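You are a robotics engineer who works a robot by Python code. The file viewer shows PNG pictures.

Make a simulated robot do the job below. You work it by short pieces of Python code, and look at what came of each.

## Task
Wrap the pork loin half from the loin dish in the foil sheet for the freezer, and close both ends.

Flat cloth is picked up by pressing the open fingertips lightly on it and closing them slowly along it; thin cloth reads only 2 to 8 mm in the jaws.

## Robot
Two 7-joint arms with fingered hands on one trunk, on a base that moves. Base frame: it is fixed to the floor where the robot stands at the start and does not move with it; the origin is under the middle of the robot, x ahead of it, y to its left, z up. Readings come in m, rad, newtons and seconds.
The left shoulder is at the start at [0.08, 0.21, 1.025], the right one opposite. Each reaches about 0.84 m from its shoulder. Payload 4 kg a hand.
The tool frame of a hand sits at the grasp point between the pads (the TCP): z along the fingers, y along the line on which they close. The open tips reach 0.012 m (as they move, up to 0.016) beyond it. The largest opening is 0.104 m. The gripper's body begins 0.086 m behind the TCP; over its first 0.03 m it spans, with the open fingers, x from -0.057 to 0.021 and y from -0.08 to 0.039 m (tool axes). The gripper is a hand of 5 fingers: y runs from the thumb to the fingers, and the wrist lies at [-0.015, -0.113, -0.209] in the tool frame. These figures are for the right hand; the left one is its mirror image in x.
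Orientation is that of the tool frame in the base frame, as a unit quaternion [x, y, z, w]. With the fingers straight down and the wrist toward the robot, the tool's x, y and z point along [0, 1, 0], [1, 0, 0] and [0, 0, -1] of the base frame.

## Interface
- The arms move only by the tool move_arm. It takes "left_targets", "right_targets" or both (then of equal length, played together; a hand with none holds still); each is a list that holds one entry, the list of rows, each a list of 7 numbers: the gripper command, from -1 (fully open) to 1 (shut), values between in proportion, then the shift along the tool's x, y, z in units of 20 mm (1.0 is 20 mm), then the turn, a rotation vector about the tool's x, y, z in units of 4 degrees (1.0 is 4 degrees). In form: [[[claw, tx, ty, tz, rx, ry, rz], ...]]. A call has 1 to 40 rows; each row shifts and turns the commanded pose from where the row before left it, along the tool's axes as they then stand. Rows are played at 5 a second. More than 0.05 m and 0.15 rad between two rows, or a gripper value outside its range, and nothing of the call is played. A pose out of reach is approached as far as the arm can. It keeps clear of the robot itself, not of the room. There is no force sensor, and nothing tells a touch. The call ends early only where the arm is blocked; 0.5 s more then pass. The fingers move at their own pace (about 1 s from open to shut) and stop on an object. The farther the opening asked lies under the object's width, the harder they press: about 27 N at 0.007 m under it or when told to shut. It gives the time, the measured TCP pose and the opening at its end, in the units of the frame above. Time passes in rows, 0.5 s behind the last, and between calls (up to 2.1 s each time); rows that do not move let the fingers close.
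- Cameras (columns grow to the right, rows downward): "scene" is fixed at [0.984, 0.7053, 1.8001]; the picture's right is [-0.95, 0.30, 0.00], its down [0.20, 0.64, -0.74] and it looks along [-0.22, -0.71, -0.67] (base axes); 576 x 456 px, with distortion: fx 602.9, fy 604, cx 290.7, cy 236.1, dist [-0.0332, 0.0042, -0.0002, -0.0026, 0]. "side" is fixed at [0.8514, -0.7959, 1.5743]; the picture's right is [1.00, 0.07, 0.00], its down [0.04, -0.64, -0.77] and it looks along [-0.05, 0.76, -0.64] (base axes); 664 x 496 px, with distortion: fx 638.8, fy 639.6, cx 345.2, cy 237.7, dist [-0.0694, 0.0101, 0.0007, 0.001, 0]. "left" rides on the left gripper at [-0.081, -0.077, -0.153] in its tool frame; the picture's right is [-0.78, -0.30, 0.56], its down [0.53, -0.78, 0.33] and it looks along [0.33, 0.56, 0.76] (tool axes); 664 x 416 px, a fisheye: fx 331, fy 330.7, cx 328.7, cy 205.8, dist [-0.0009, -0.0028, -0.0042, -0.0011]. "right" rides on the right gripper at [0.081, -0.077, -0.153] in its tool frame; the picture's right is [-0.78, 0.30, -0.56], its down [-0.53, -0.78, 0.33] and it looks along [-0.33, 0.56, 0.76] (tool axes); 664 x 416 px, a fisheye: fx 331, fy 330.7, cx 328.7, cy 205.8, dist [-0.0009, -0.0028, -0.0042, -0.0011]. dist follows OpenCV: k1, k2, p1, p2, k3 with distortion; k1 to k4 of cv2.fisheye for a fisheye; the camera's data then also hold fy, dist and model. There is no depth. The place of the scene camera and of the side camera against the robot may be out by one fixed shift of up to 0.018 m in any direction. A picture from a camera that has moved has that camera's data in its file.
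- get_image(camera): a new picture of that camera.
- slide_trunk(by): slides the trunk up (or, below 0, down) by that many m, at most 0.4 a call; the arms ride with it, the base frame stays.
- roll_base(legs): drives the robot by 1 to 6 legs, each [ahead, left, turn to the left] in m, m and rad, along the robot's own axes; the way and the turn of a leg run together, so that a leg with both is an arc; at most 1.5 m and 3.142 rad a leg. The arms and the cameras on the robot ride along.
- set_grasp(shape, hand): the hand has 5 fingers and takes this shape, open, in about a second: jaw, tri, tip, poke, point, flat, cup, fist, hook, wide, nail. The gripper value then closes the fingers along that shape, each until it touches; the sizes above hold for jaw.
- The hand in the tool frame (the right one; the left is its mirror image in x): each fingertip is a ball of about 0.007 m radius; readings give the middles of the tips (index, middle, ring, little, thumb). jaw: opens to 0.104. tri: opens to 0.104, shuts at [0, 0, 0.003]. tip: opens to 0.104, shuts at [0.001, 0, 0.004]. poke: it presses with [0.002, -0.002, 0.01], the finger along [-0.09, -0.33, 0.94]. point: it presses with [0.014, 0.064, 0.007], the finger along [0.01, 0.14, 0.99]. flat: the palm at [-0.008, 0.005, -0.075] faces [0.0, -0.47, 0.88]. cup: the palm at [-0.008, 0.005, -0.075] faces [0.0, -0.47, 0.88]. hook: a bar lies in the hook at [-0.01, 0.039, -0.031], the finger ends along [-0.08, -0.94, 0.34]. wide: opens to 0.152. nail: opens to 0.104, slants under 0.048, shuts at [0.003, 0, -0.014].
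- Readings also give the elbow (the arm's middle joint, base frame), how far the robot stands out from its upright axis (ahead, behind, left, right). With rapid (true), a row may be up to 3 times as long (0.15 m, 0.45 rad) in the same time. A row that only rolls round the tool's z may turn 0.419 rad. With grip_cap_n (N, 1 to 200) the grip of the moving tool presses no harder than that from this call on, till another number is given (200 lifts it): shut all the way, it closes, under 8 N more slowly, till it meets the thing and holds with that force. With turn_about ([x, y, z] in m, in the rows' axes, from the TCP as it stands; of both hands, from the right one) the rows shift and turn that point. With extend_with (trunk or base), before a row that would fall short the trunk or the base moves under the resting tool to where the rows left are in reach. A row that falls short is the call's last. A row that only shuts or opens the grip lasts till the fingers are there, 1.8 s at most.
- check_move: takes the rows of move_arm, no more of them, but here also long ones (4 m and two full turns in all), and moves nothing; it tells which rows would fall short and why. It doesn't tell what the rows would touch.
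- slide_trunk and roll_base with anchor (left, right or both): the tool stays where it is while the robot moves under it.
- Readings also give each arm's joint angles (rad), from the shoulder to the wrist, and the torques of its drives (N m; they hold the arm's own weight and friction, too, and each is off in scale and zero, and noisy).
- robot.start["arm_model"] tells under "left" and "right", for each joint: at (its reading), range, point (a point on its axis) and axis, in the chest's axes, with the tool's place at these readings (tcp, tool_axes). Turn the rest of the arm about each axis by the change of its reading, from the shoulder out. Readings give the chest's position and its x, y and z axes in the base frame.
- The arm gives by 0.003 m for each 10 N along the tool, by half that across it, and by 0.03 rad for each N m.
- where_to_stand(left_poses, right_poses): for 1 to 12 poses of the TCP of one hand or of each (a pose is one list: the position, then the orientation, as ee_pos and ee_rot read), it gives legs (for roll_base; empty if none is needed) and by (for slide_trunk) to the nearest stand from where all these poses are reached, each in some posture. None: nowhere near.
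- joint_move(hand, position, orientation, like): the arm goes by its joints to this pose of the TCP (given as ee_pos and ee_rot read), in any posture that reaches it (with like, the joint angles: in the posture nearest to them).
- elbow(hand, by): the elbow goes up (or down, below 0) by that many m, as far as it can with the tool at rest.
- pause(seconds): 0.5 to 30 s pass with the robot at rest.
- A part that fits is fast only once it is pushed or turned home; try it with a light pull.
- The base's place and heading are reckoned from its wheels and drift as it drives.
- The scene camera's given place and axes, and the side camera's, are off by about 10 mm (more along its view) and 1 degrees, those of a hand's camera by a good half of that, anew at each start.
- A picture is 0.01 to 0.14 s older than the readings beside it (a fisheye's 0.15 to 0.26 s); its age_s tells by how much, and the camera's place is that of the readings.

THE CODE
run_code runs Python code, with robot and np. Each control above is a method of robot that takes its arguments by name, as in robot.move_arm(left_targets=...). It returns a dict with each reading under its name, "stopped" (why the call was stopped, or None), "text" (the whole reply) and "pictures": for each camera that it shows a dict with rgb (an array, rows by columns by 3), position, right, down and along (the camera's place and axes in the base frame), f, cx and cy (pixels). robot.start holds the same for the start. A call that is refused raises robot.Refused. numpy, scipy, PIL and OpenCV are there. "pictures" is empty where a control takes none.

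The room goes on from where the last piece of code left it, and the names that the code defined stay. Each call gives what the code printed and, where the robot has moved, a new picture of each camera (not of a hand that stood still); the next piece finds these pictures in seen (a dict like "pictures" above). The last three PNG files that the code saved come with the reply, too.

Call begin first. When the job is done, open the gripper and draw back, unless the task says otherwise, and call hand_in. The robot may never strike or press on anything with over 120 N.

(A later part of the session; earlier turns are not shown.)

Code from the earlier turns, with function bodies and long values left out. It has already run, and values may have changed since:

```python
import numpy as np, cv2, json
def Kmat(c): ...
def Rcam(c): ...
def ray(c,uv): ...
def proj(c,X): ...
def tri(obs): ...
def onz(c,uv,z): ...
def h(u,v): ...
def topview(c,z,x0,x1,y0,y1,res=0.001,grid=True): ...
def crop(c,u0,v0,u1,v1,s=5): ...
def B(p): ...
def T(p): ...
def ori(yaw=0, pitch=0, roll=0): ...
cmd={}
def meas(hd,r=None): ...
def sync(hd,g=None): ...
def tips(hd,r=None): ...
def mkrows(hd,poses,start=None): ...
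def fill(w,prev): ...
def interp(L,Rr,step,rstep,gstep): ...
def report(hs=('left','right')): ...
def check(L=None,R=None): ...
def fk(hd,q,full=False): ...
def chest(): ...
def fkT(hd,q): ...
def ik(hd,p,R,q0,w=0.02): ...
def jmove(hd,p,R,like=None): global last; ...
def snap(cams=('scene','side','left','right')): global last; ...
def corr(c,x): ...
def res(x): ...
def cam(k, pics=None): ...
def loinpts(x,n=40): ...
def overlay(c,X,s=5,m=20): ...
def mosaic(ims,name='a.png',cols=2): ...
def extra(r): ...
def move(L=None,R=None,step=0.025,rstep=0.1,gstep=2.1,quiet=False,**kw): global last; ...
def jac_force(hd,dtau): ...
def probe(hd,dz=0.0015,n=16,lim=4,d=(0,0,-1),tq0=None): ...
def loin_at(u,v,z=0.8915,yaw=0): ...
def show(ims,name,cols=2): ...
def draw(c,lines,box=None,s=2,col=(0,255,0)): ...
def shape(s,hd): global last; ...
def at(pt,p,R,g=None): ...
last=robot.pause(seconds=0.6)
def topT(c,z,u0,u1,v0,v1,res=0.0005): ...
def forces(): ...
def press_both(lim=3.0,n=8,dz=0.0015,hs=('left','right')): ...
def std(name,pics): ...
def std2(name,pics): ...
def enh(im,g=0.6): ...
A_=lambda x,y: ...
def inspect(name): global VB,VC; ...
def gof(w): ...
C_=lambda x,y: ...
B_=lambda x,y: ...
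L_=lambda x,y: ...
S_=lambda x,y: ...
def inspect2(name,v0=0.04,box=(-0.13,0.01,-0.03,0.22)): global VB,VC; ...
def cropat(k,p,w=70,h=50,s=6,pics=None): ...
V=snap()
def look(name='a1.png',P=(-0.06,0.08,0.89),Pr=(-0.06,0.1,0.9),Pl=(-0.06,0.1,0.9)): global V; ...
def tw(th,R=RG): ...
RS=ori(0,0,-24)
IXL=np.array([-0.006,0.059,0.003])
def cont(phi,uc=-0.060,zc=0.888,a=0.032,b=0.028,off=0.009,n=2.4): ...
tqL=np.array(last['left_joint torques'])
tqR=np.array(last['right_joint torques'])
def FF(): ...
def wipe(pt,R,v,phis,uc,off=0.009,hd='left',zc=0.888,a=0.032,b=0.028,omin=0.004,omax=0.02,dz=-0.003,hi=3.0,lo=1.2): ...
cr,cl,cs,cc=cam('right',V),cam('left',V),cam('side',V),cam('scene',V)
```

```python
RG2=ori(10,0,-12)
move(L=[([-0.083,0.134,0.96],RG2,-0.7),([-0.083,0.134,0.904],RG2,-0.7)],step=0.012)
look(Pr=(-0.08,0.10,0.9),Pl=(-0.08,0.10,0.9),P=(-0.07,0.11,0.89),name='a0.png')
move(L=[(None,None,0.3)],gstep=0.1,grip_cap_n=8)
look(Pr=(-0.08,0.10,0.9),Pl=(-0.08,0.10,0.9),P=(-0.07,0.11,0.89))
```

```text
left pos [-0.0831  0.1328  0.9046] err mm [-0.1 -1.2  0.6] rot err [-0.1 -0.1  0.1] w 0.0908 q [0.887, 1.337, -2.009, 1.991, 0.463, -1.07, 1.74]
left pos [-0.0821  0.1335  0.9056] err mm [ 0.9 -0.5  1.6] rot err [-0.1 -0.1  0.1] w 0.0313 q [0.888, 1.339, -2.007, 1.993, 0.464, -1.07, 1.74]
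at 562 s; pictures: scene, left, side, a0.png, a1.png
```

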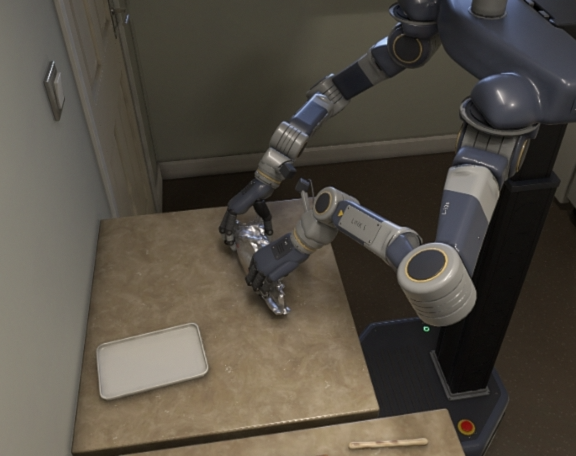

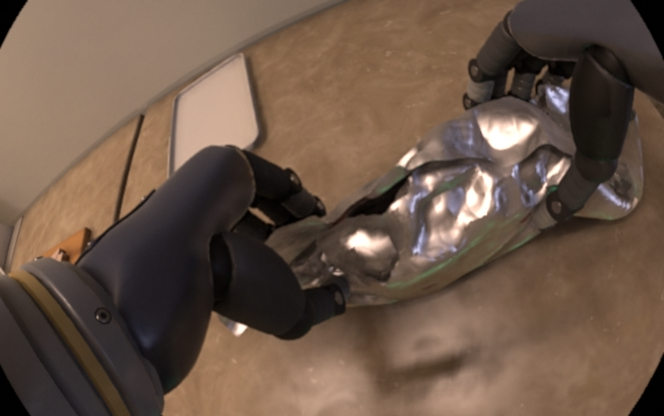

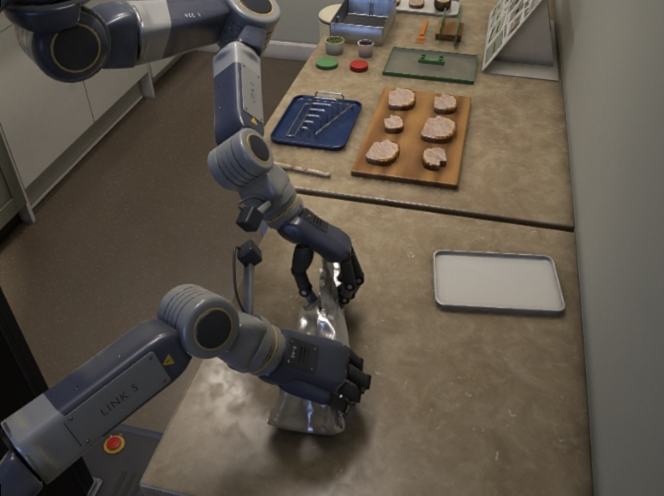

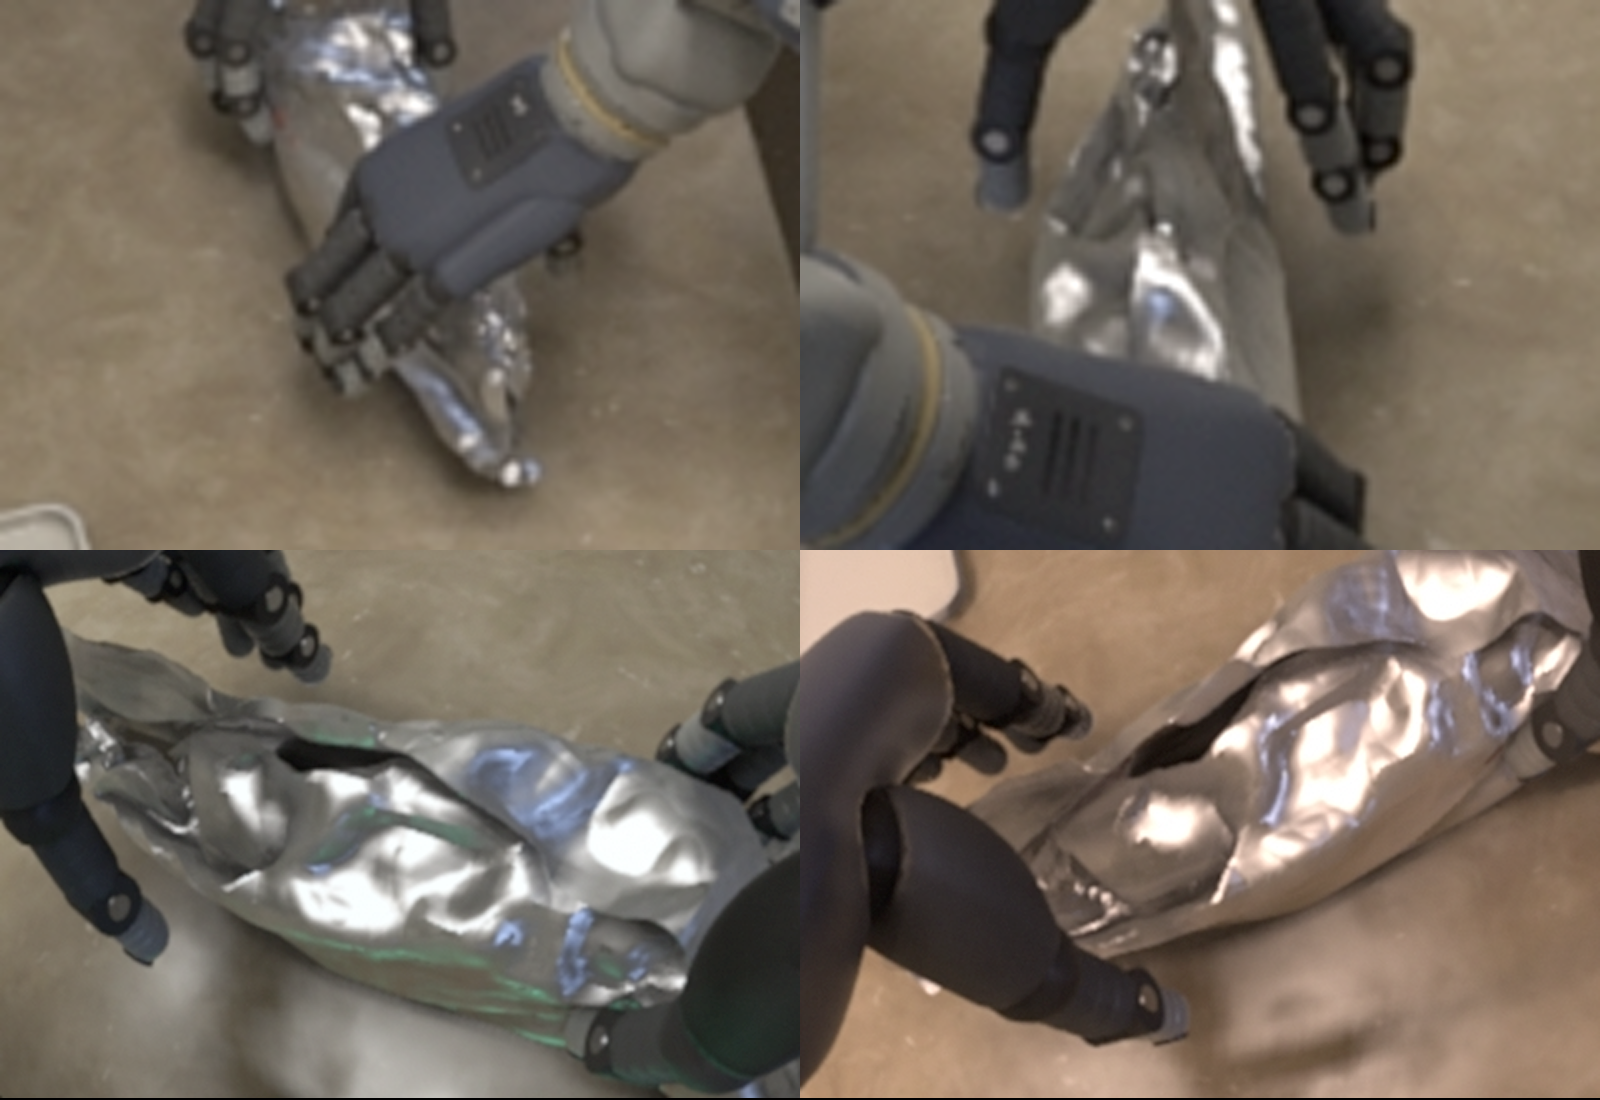

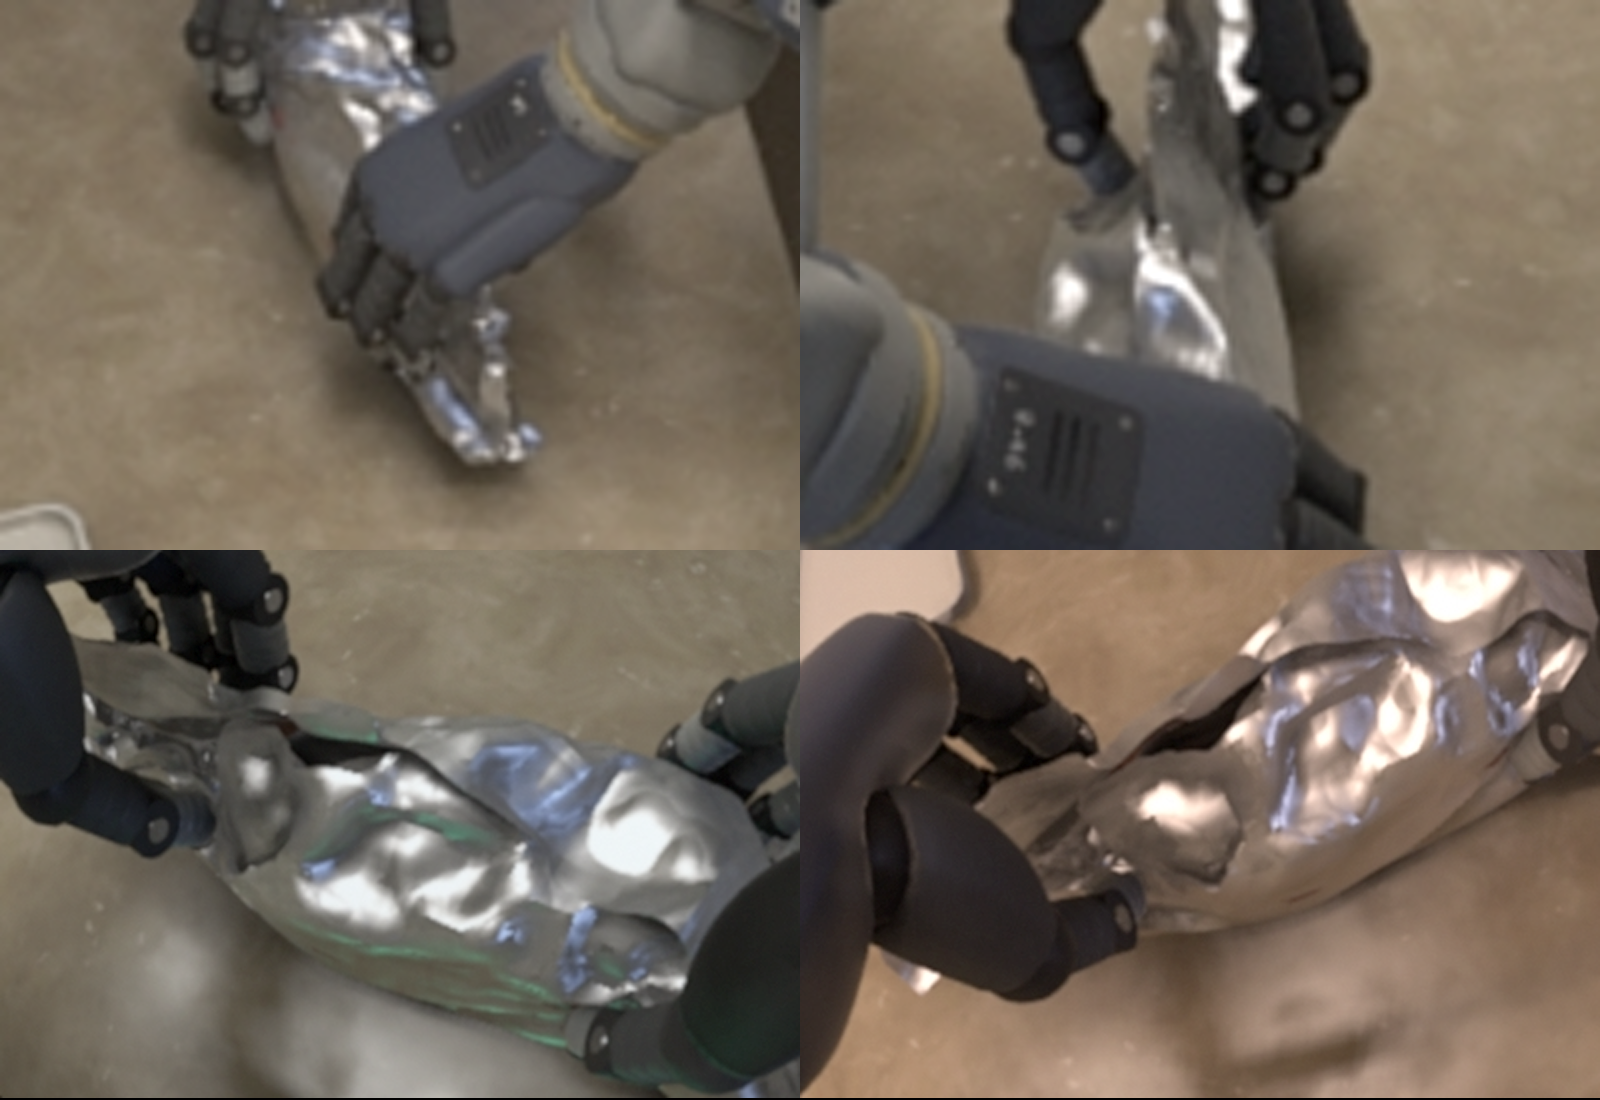

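```python
move(L=[(None,None,1.0),(None,None,1.0)],gstep=0.1,grip_cap_n=10)
move(L=[(cmd['left'][0]+[0,0.001,-0.002],None)],quiet=True)
tqL=np.array(last['left_joint torques']); tqR=np.array(last['right_joint torques'])
print(tips('left'))
for i in range(7):
    move(L=[(cmd['left'][0]+[0,0.0025,-0.003],None)],step=0.003,quiet=True)
    F,F2=FF()
    print(meas('left')[0],np.round(F,1),np.round(F2,1),last['left_gripper_width'])
    if np.linalg.norm(F)>4: break
look(Pr=(-0.08,0.10,0.9),Pl=(-0.08,0.10,0.9),P=(-0.07,0.11,0.89))
```

```text
left pos [-0.0819  0.1336  0.9057] err mm [ 1.1 -0.4  1.7] rot err [-0.1 -0.1  0.1] w 0.0112 q [0.888, 1.339, -2.007, 1.993, 0.463, -1.07, 1.74]
[[-0.0719  0.1298  0.9014]
 [-0.0738  0.1455  0.8976]
 [-0.0813  0.1618  0.8977]
 [-0.0827  0.1801  0.9051]
 [-0.0898  0.132   0.9018]]
[-0.0819  0.1379  0.8999] [-0.9 -0.1  0.4] [-0.7  0.7  0.2] 0.0097
[-0.0822  0.1387  0.8975] [-0.  -2.   0.8] [-0.6  1.4  0.2] 0.0058
[-0.0831  0.1416  0.8972] [ 1.2 -3.2 -0.3] [-0.5  2.5  0.3] 0.004
[-0.0809  0.1441  0.8933] [ 0.2 -3.   1.9] [-0.5  3.2 -0.5] 0.0033
[-0.0829  0.1438  0.8921] [ 1.2 -4.8  2.6] [-0.9  3.7  0.6] 0.0033
at 570 s; pictures: scene, left, side, a1.png
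```

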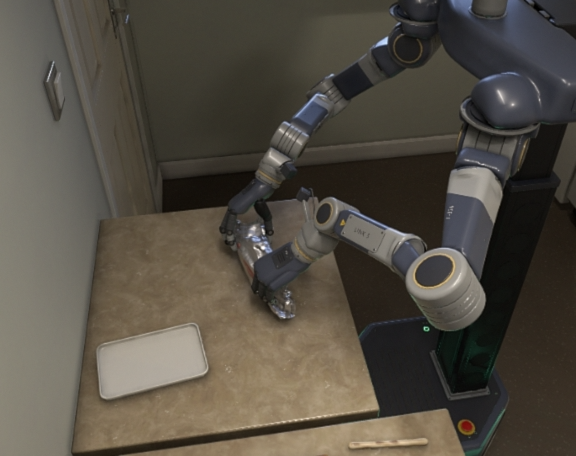

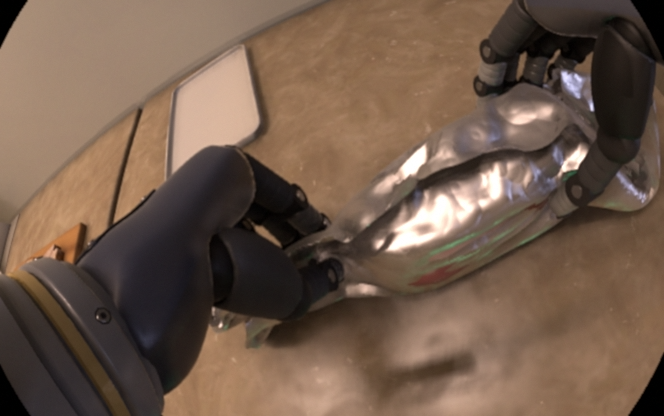

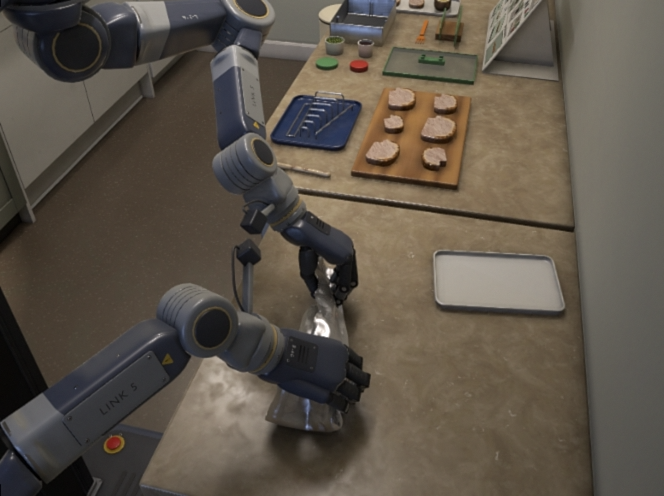

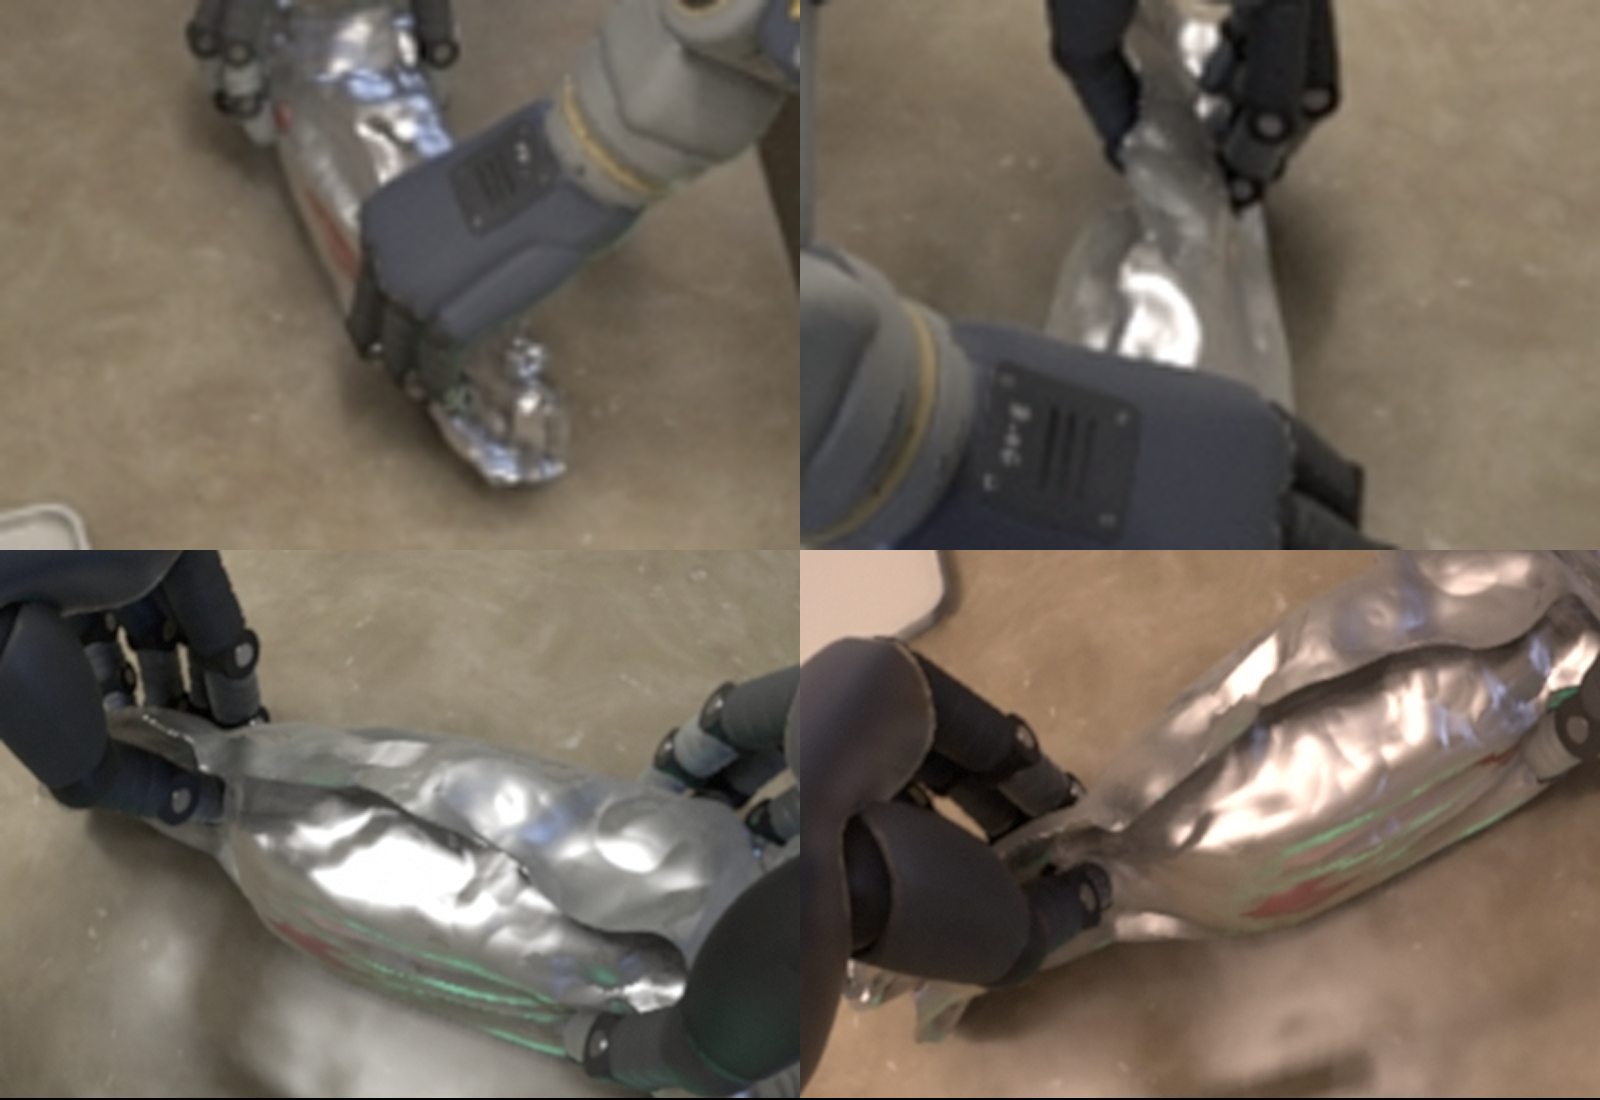

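```python
move(L=[(cmd['left'][0]+[0,-0.002,0.0],None)],quiet=True)
move(L=[(None,None,-0.3)],gstep=0.25,quiet=True)
look(Pr=(-0.08,0.10,0.9),Pl=(-0.08,0.10,0.9),P=(-0.07,0.11,0.89),name='a0.png')
RG3=ori(10,0,-6)
move(L=[([-0.083,0.146,0.885],RG3,-0.4),([-0.083,0.146,0.875],RG3,-0.4)],step=0.006)
print(tips('left'))
move(L=[(None,None,1.0),(None,None,1.0)],gstep=0.1,grip_cap_n=10)
print(tips('left'))
look(Pr=(-0.08,0.10,0.9),Pl=(-0.08,0.10,0.9),P=(-0.07,0.11,0.89))
```

```text
left pos [-0.0812  0.1452  0.8782] err mm [ 1.8 -0.8  3.2] rot err [-0.1 -0.1 -0. ] w 0.0716 q [0.831, 1.312, -2.053, 1.934, 0.433, -1.127, 1.726]
[[-0.0379  0.1461  0.8753]
 [-0.0407  0.1628  0.8732]
 [-0.043   0.1802  0.8762]
 [-0.0445  0.1966  0.8866]
 [-0.1249  0.1368  0.8745]]
left pos [-0.082   0.1434  0.8773] err mm [ 1.  -2.6  2.3] rot err [-0.2 -0.2  0.1] w 0.0053 q [0.833, 1.312, -2.053, 1.934, 0.429, -1.126, 1.726]
[[-0.0718  0.1391  0.8749]
 [-0.0755  0.1551  0.8727]
 [-0.0811  0.1707  0.8744]
 [-0.0833  0.1867  0.8844]
 [-0.0852  0.1417  0.8758]]
at 582 s; pictures: scene, left, side, a0.png, a1.png
```

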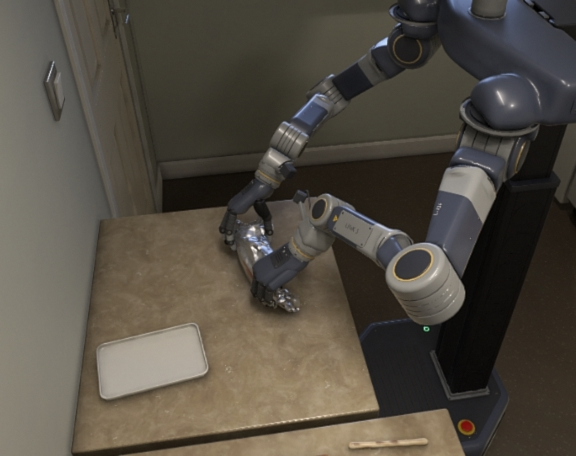

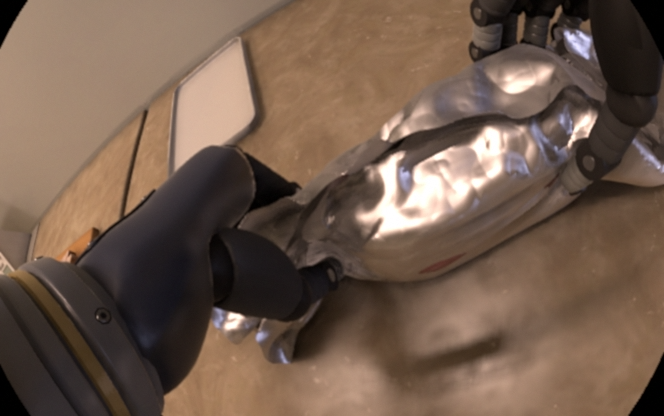

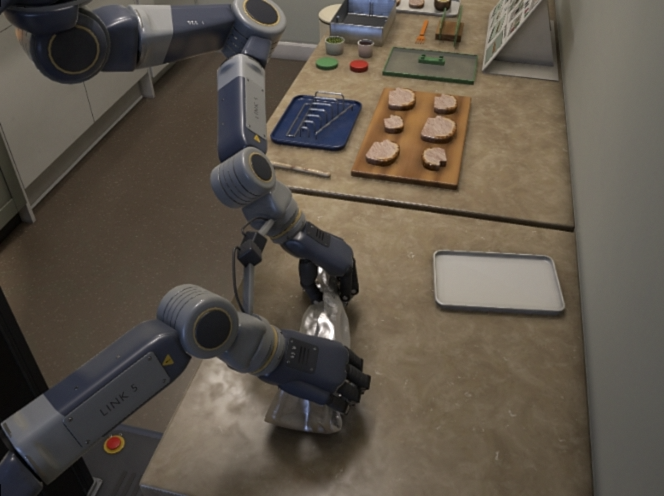

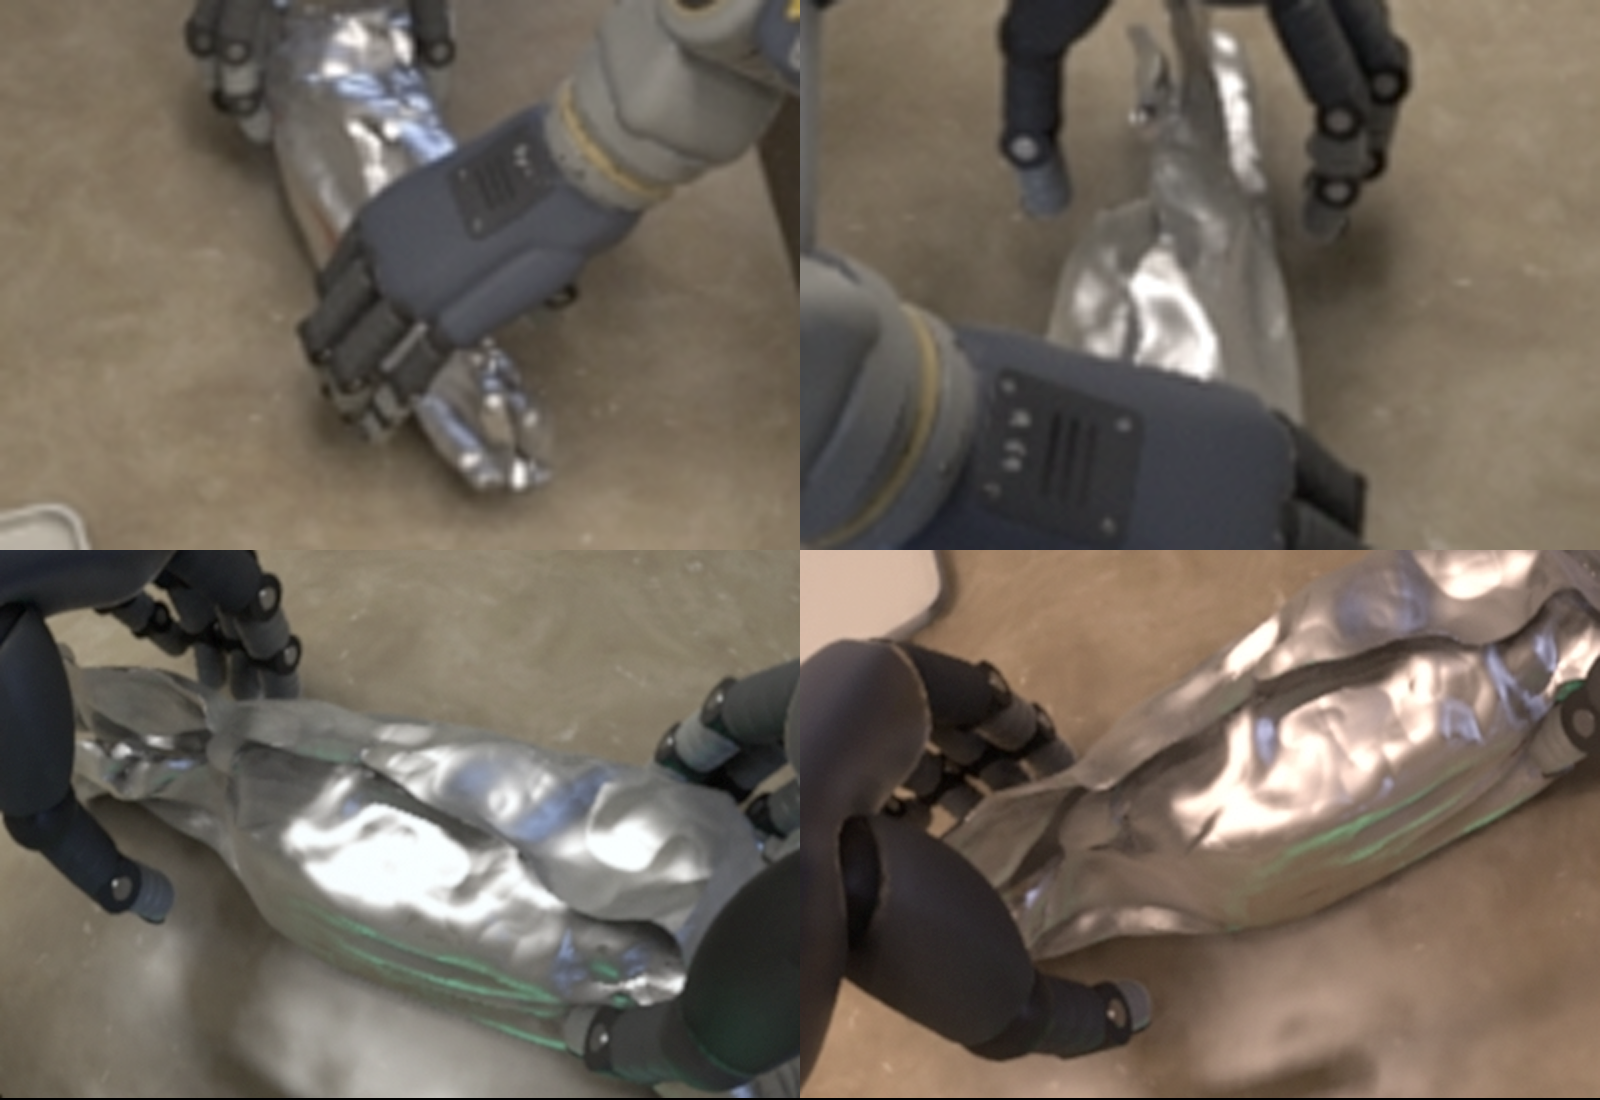

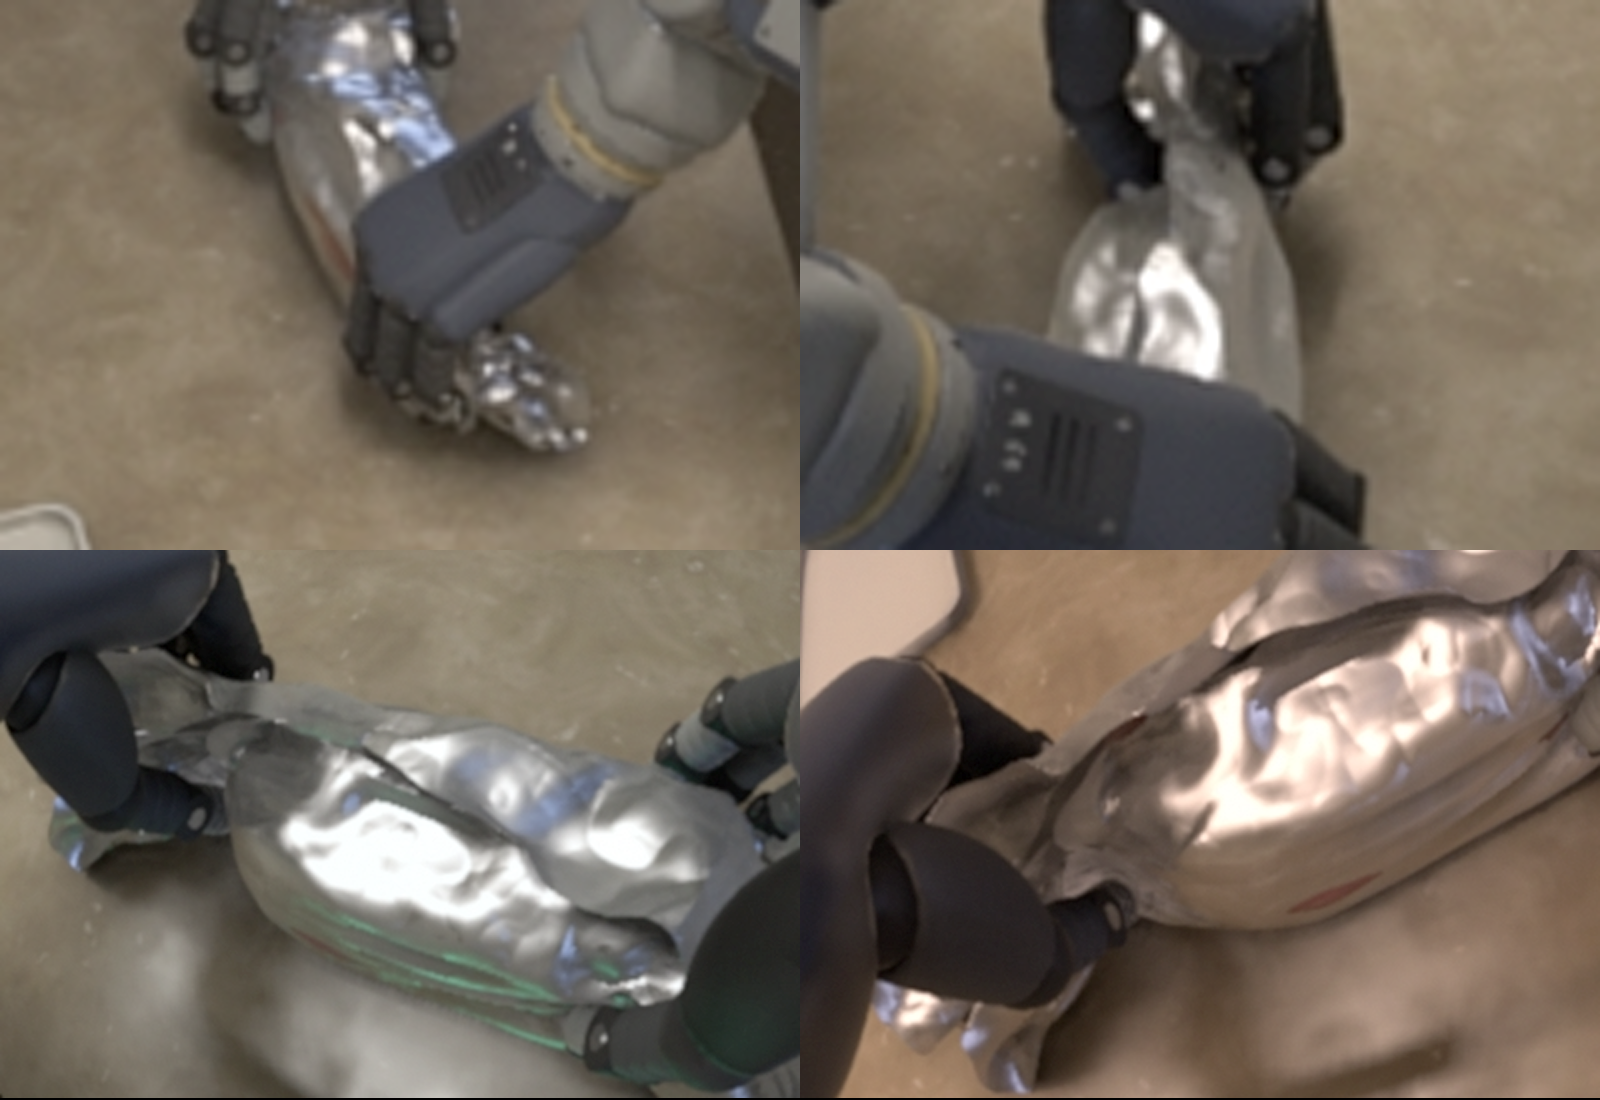

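```python
move(L=[(None,None,-0.5)],gstep=0.25,quiet=True)
move(L=[([-0.083,0.150,0.93],RG2,-0.6),([-0.03,0.19,0.97],ori(0,0,-10),-1)],step=0.015)
look(Pr=(-0.08,0.10,0.9),Pl=(-0.08,0.10,0.9),P=(-0.07,0.11,0.89))
cr,cl,cs,cc=cam('right',V),cam('left',V),cam('side',V),cam('scene',V)
show([enh(topT(c,0.91,-0.15,-0.0,-0.04,0.24,0.00025),.75) for c in (cr,cl)],'a2.png',1)
print(cr['position'],cl['position'])
```

```text
left pos [-0.0306  0.1895  0.9712] err mm [-0.6 -0.5  1.2] rot err [ 0.  -0.3  0.2] w 0.0965 q [0.991, 1.655, -1.888, 1.873, 0.979, -0.764, 1.257]
[-0.1265  0.0122  1.0699] [-0.1078  0.1295  1.142 ]
at 588 s; pictures: scene, left, side, a1.png, a2.png
```

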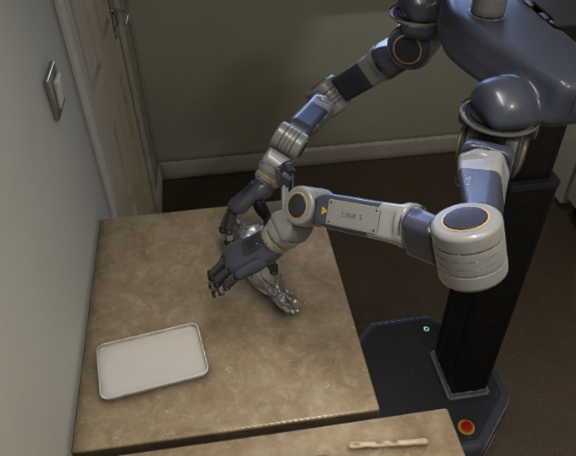

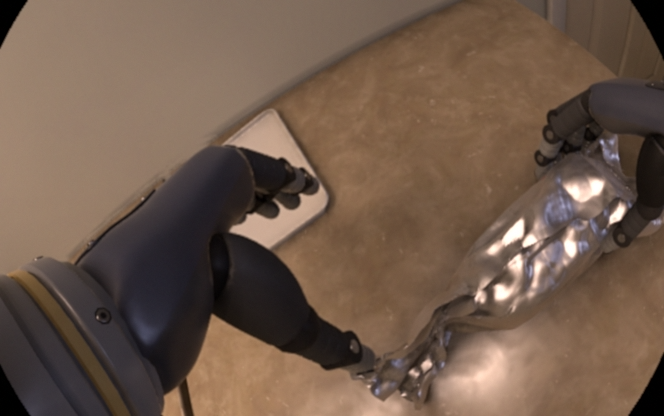

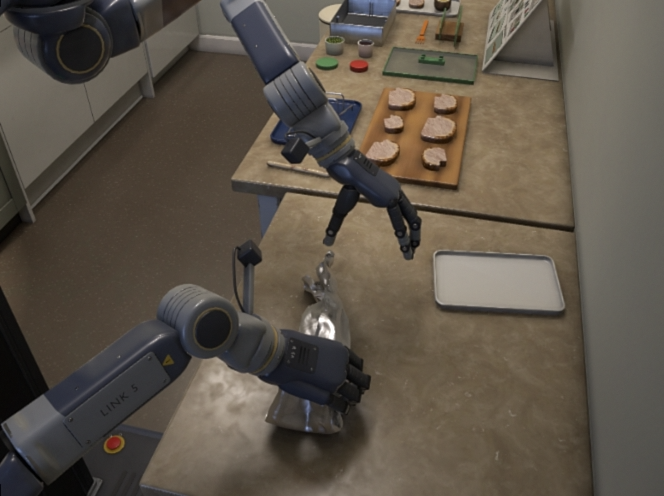

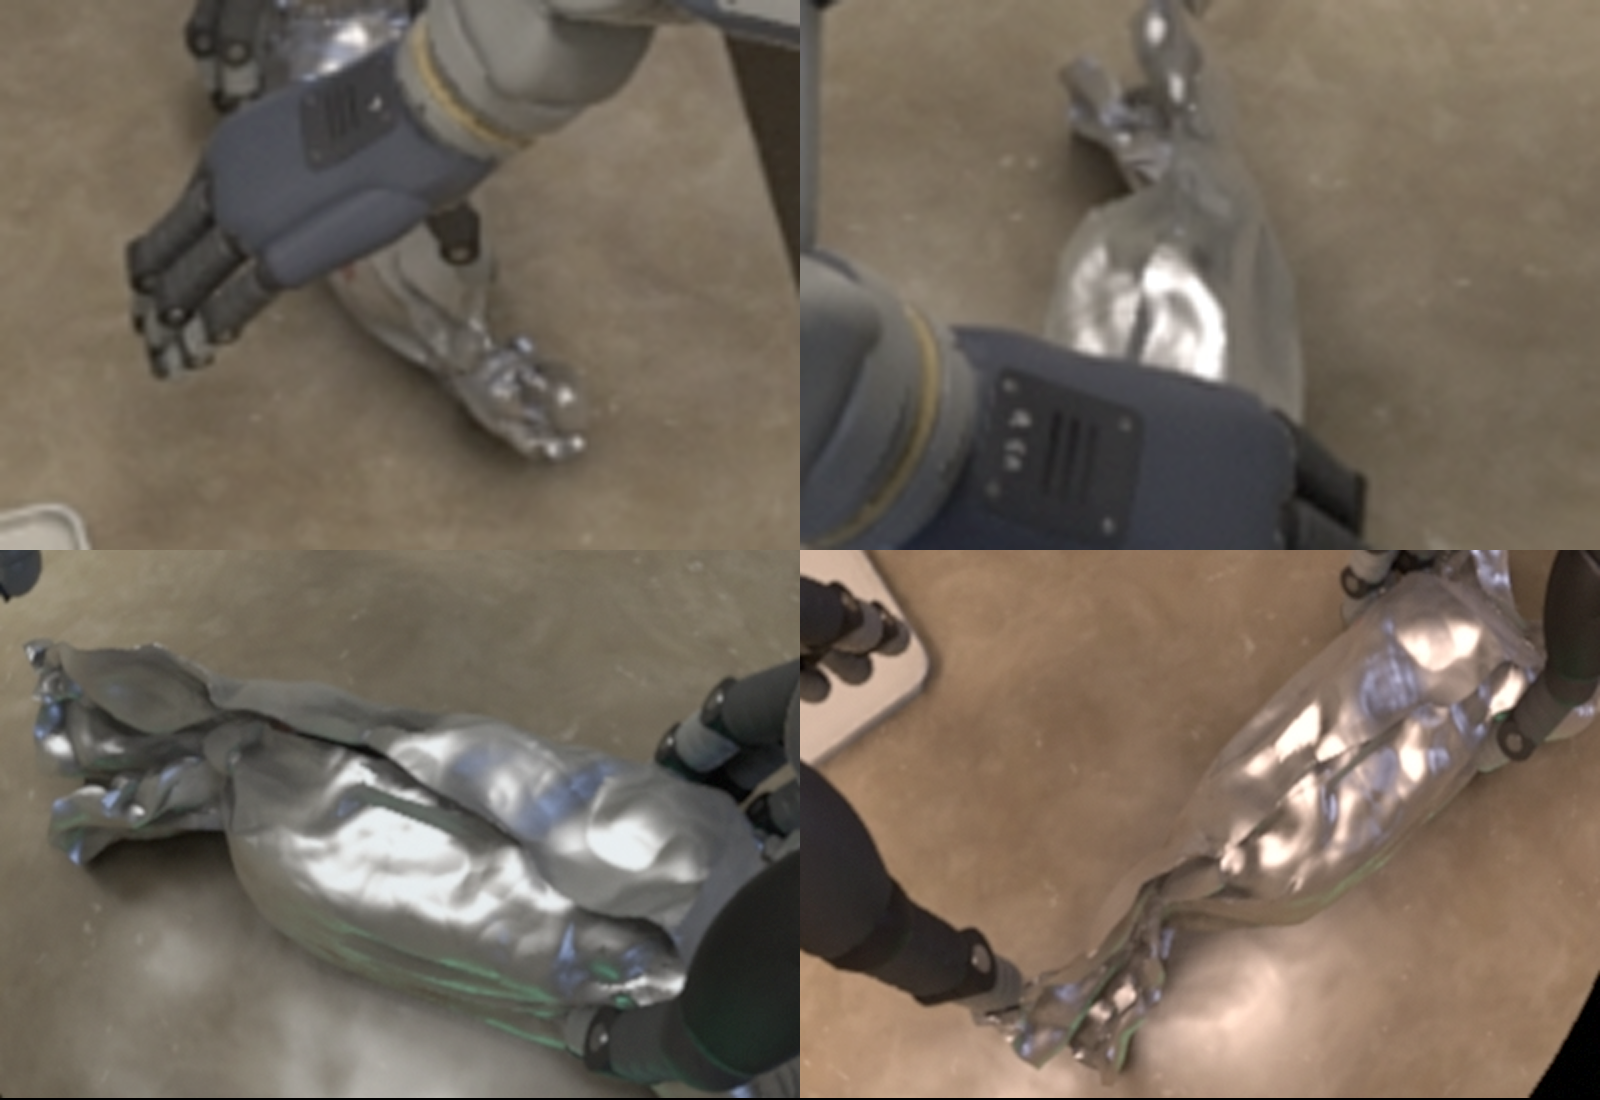

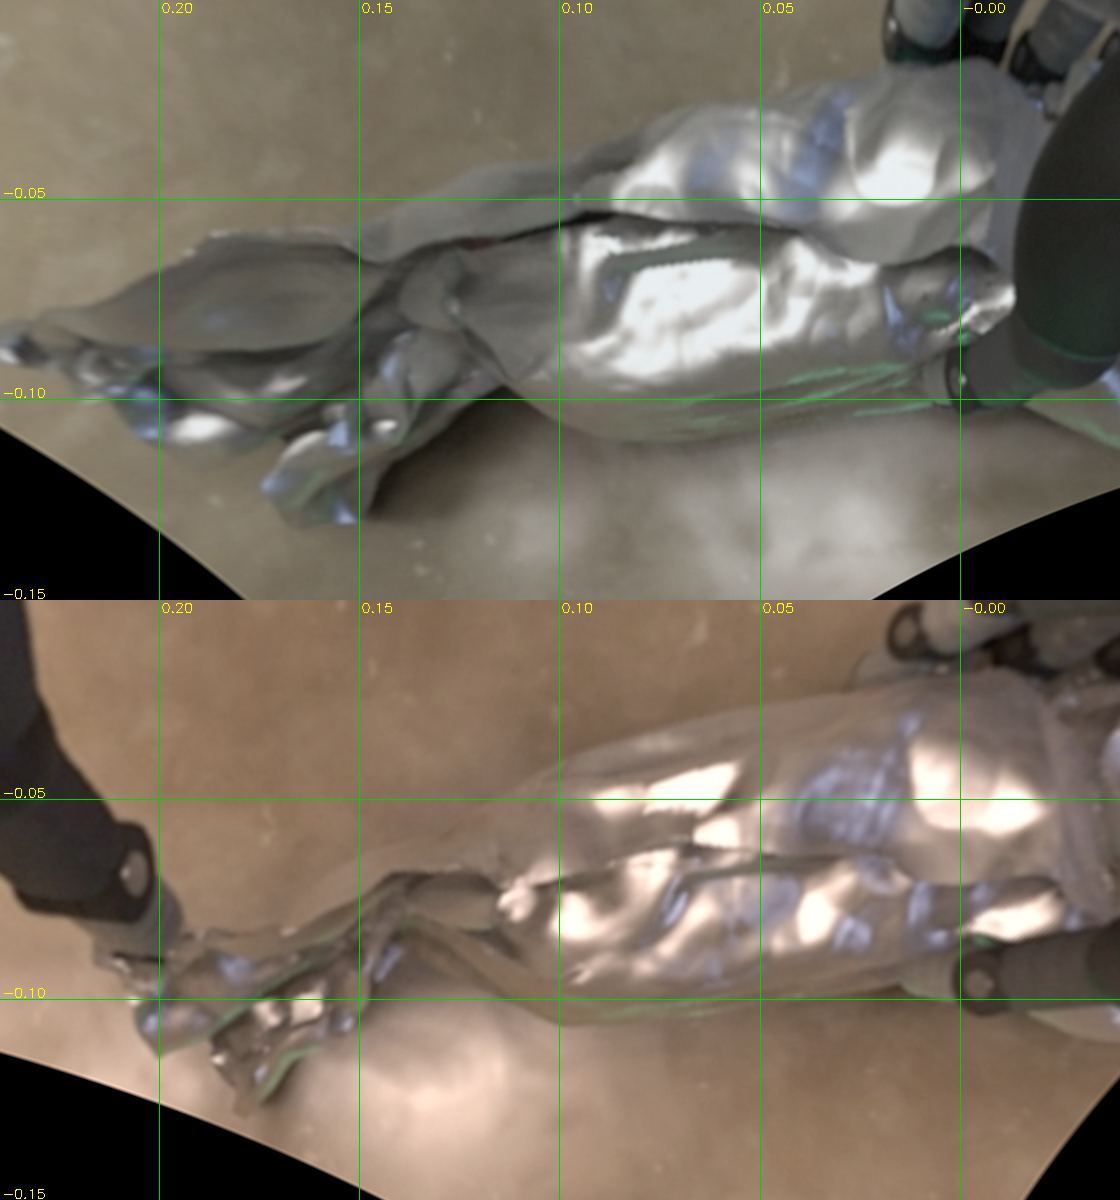

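```python
RN=ori(12,0,-12)
move(L=[at(IXL,[-0.035,0.140,0.95],RN,-1),at(IXL,[-0.042,0.138,0.922],RN,-1)],step=0.015,quiet=True)
move(L=[at(IXL,[-0.048,0.137,0.920],RN,-1)],quiet=True)
tqL=np.array(last['left_joint torques']); tqR=np.array(last['right_joint torques'])
for u,z in ((-0.060,0.920),(-0.072,0.919),(-0.081,0.915),(-0.086,0.908),(-0.088,0.901),(-0.088,0.895)):
    move(L=[at(IXL,[u,0.136,z],RN,-1)],step=0.005,quiet=True)
    F,F2=FF(); print(tips('left')[0],np.round(F,1),np.round(F2,1))
    if np.linalg.norm(F)>4.5: break
look(Pr=(-0.08,0.10,0.9),Pl=(-0.08,0.10,0.9),P=(-0.07,0.11,0.89))
```

```text
[-0.0607  0.1361  0.9252] [ 0.8 -0.6 -0.5] [ 0.8  0.5 -0.3]
[-0.0713  0.1369  0.9224] [ 1.1 -0.2  0.1] [ 0.6  0.6 -0.3]
[-0.0809  0.1355  0.9173] [1.5 0.1 0.5] [-0.8 -0.6  1.1]
[-0.0845  0.1357  0.911 ] [ 2.2 -0.5 -0.3] [ 0.2  0.1 -0.3]
[-0.089   0.1351  0.9052] [ 2.5 -0.3 -0.1] [ 0.7  0.7 -0.4]
[-0.0896  0.1343  0.8969] [2.3 0.2 1.2] [ 0.6  1.  -0.3]
at 598 s; pictures: scene, left, side, a1.png
```

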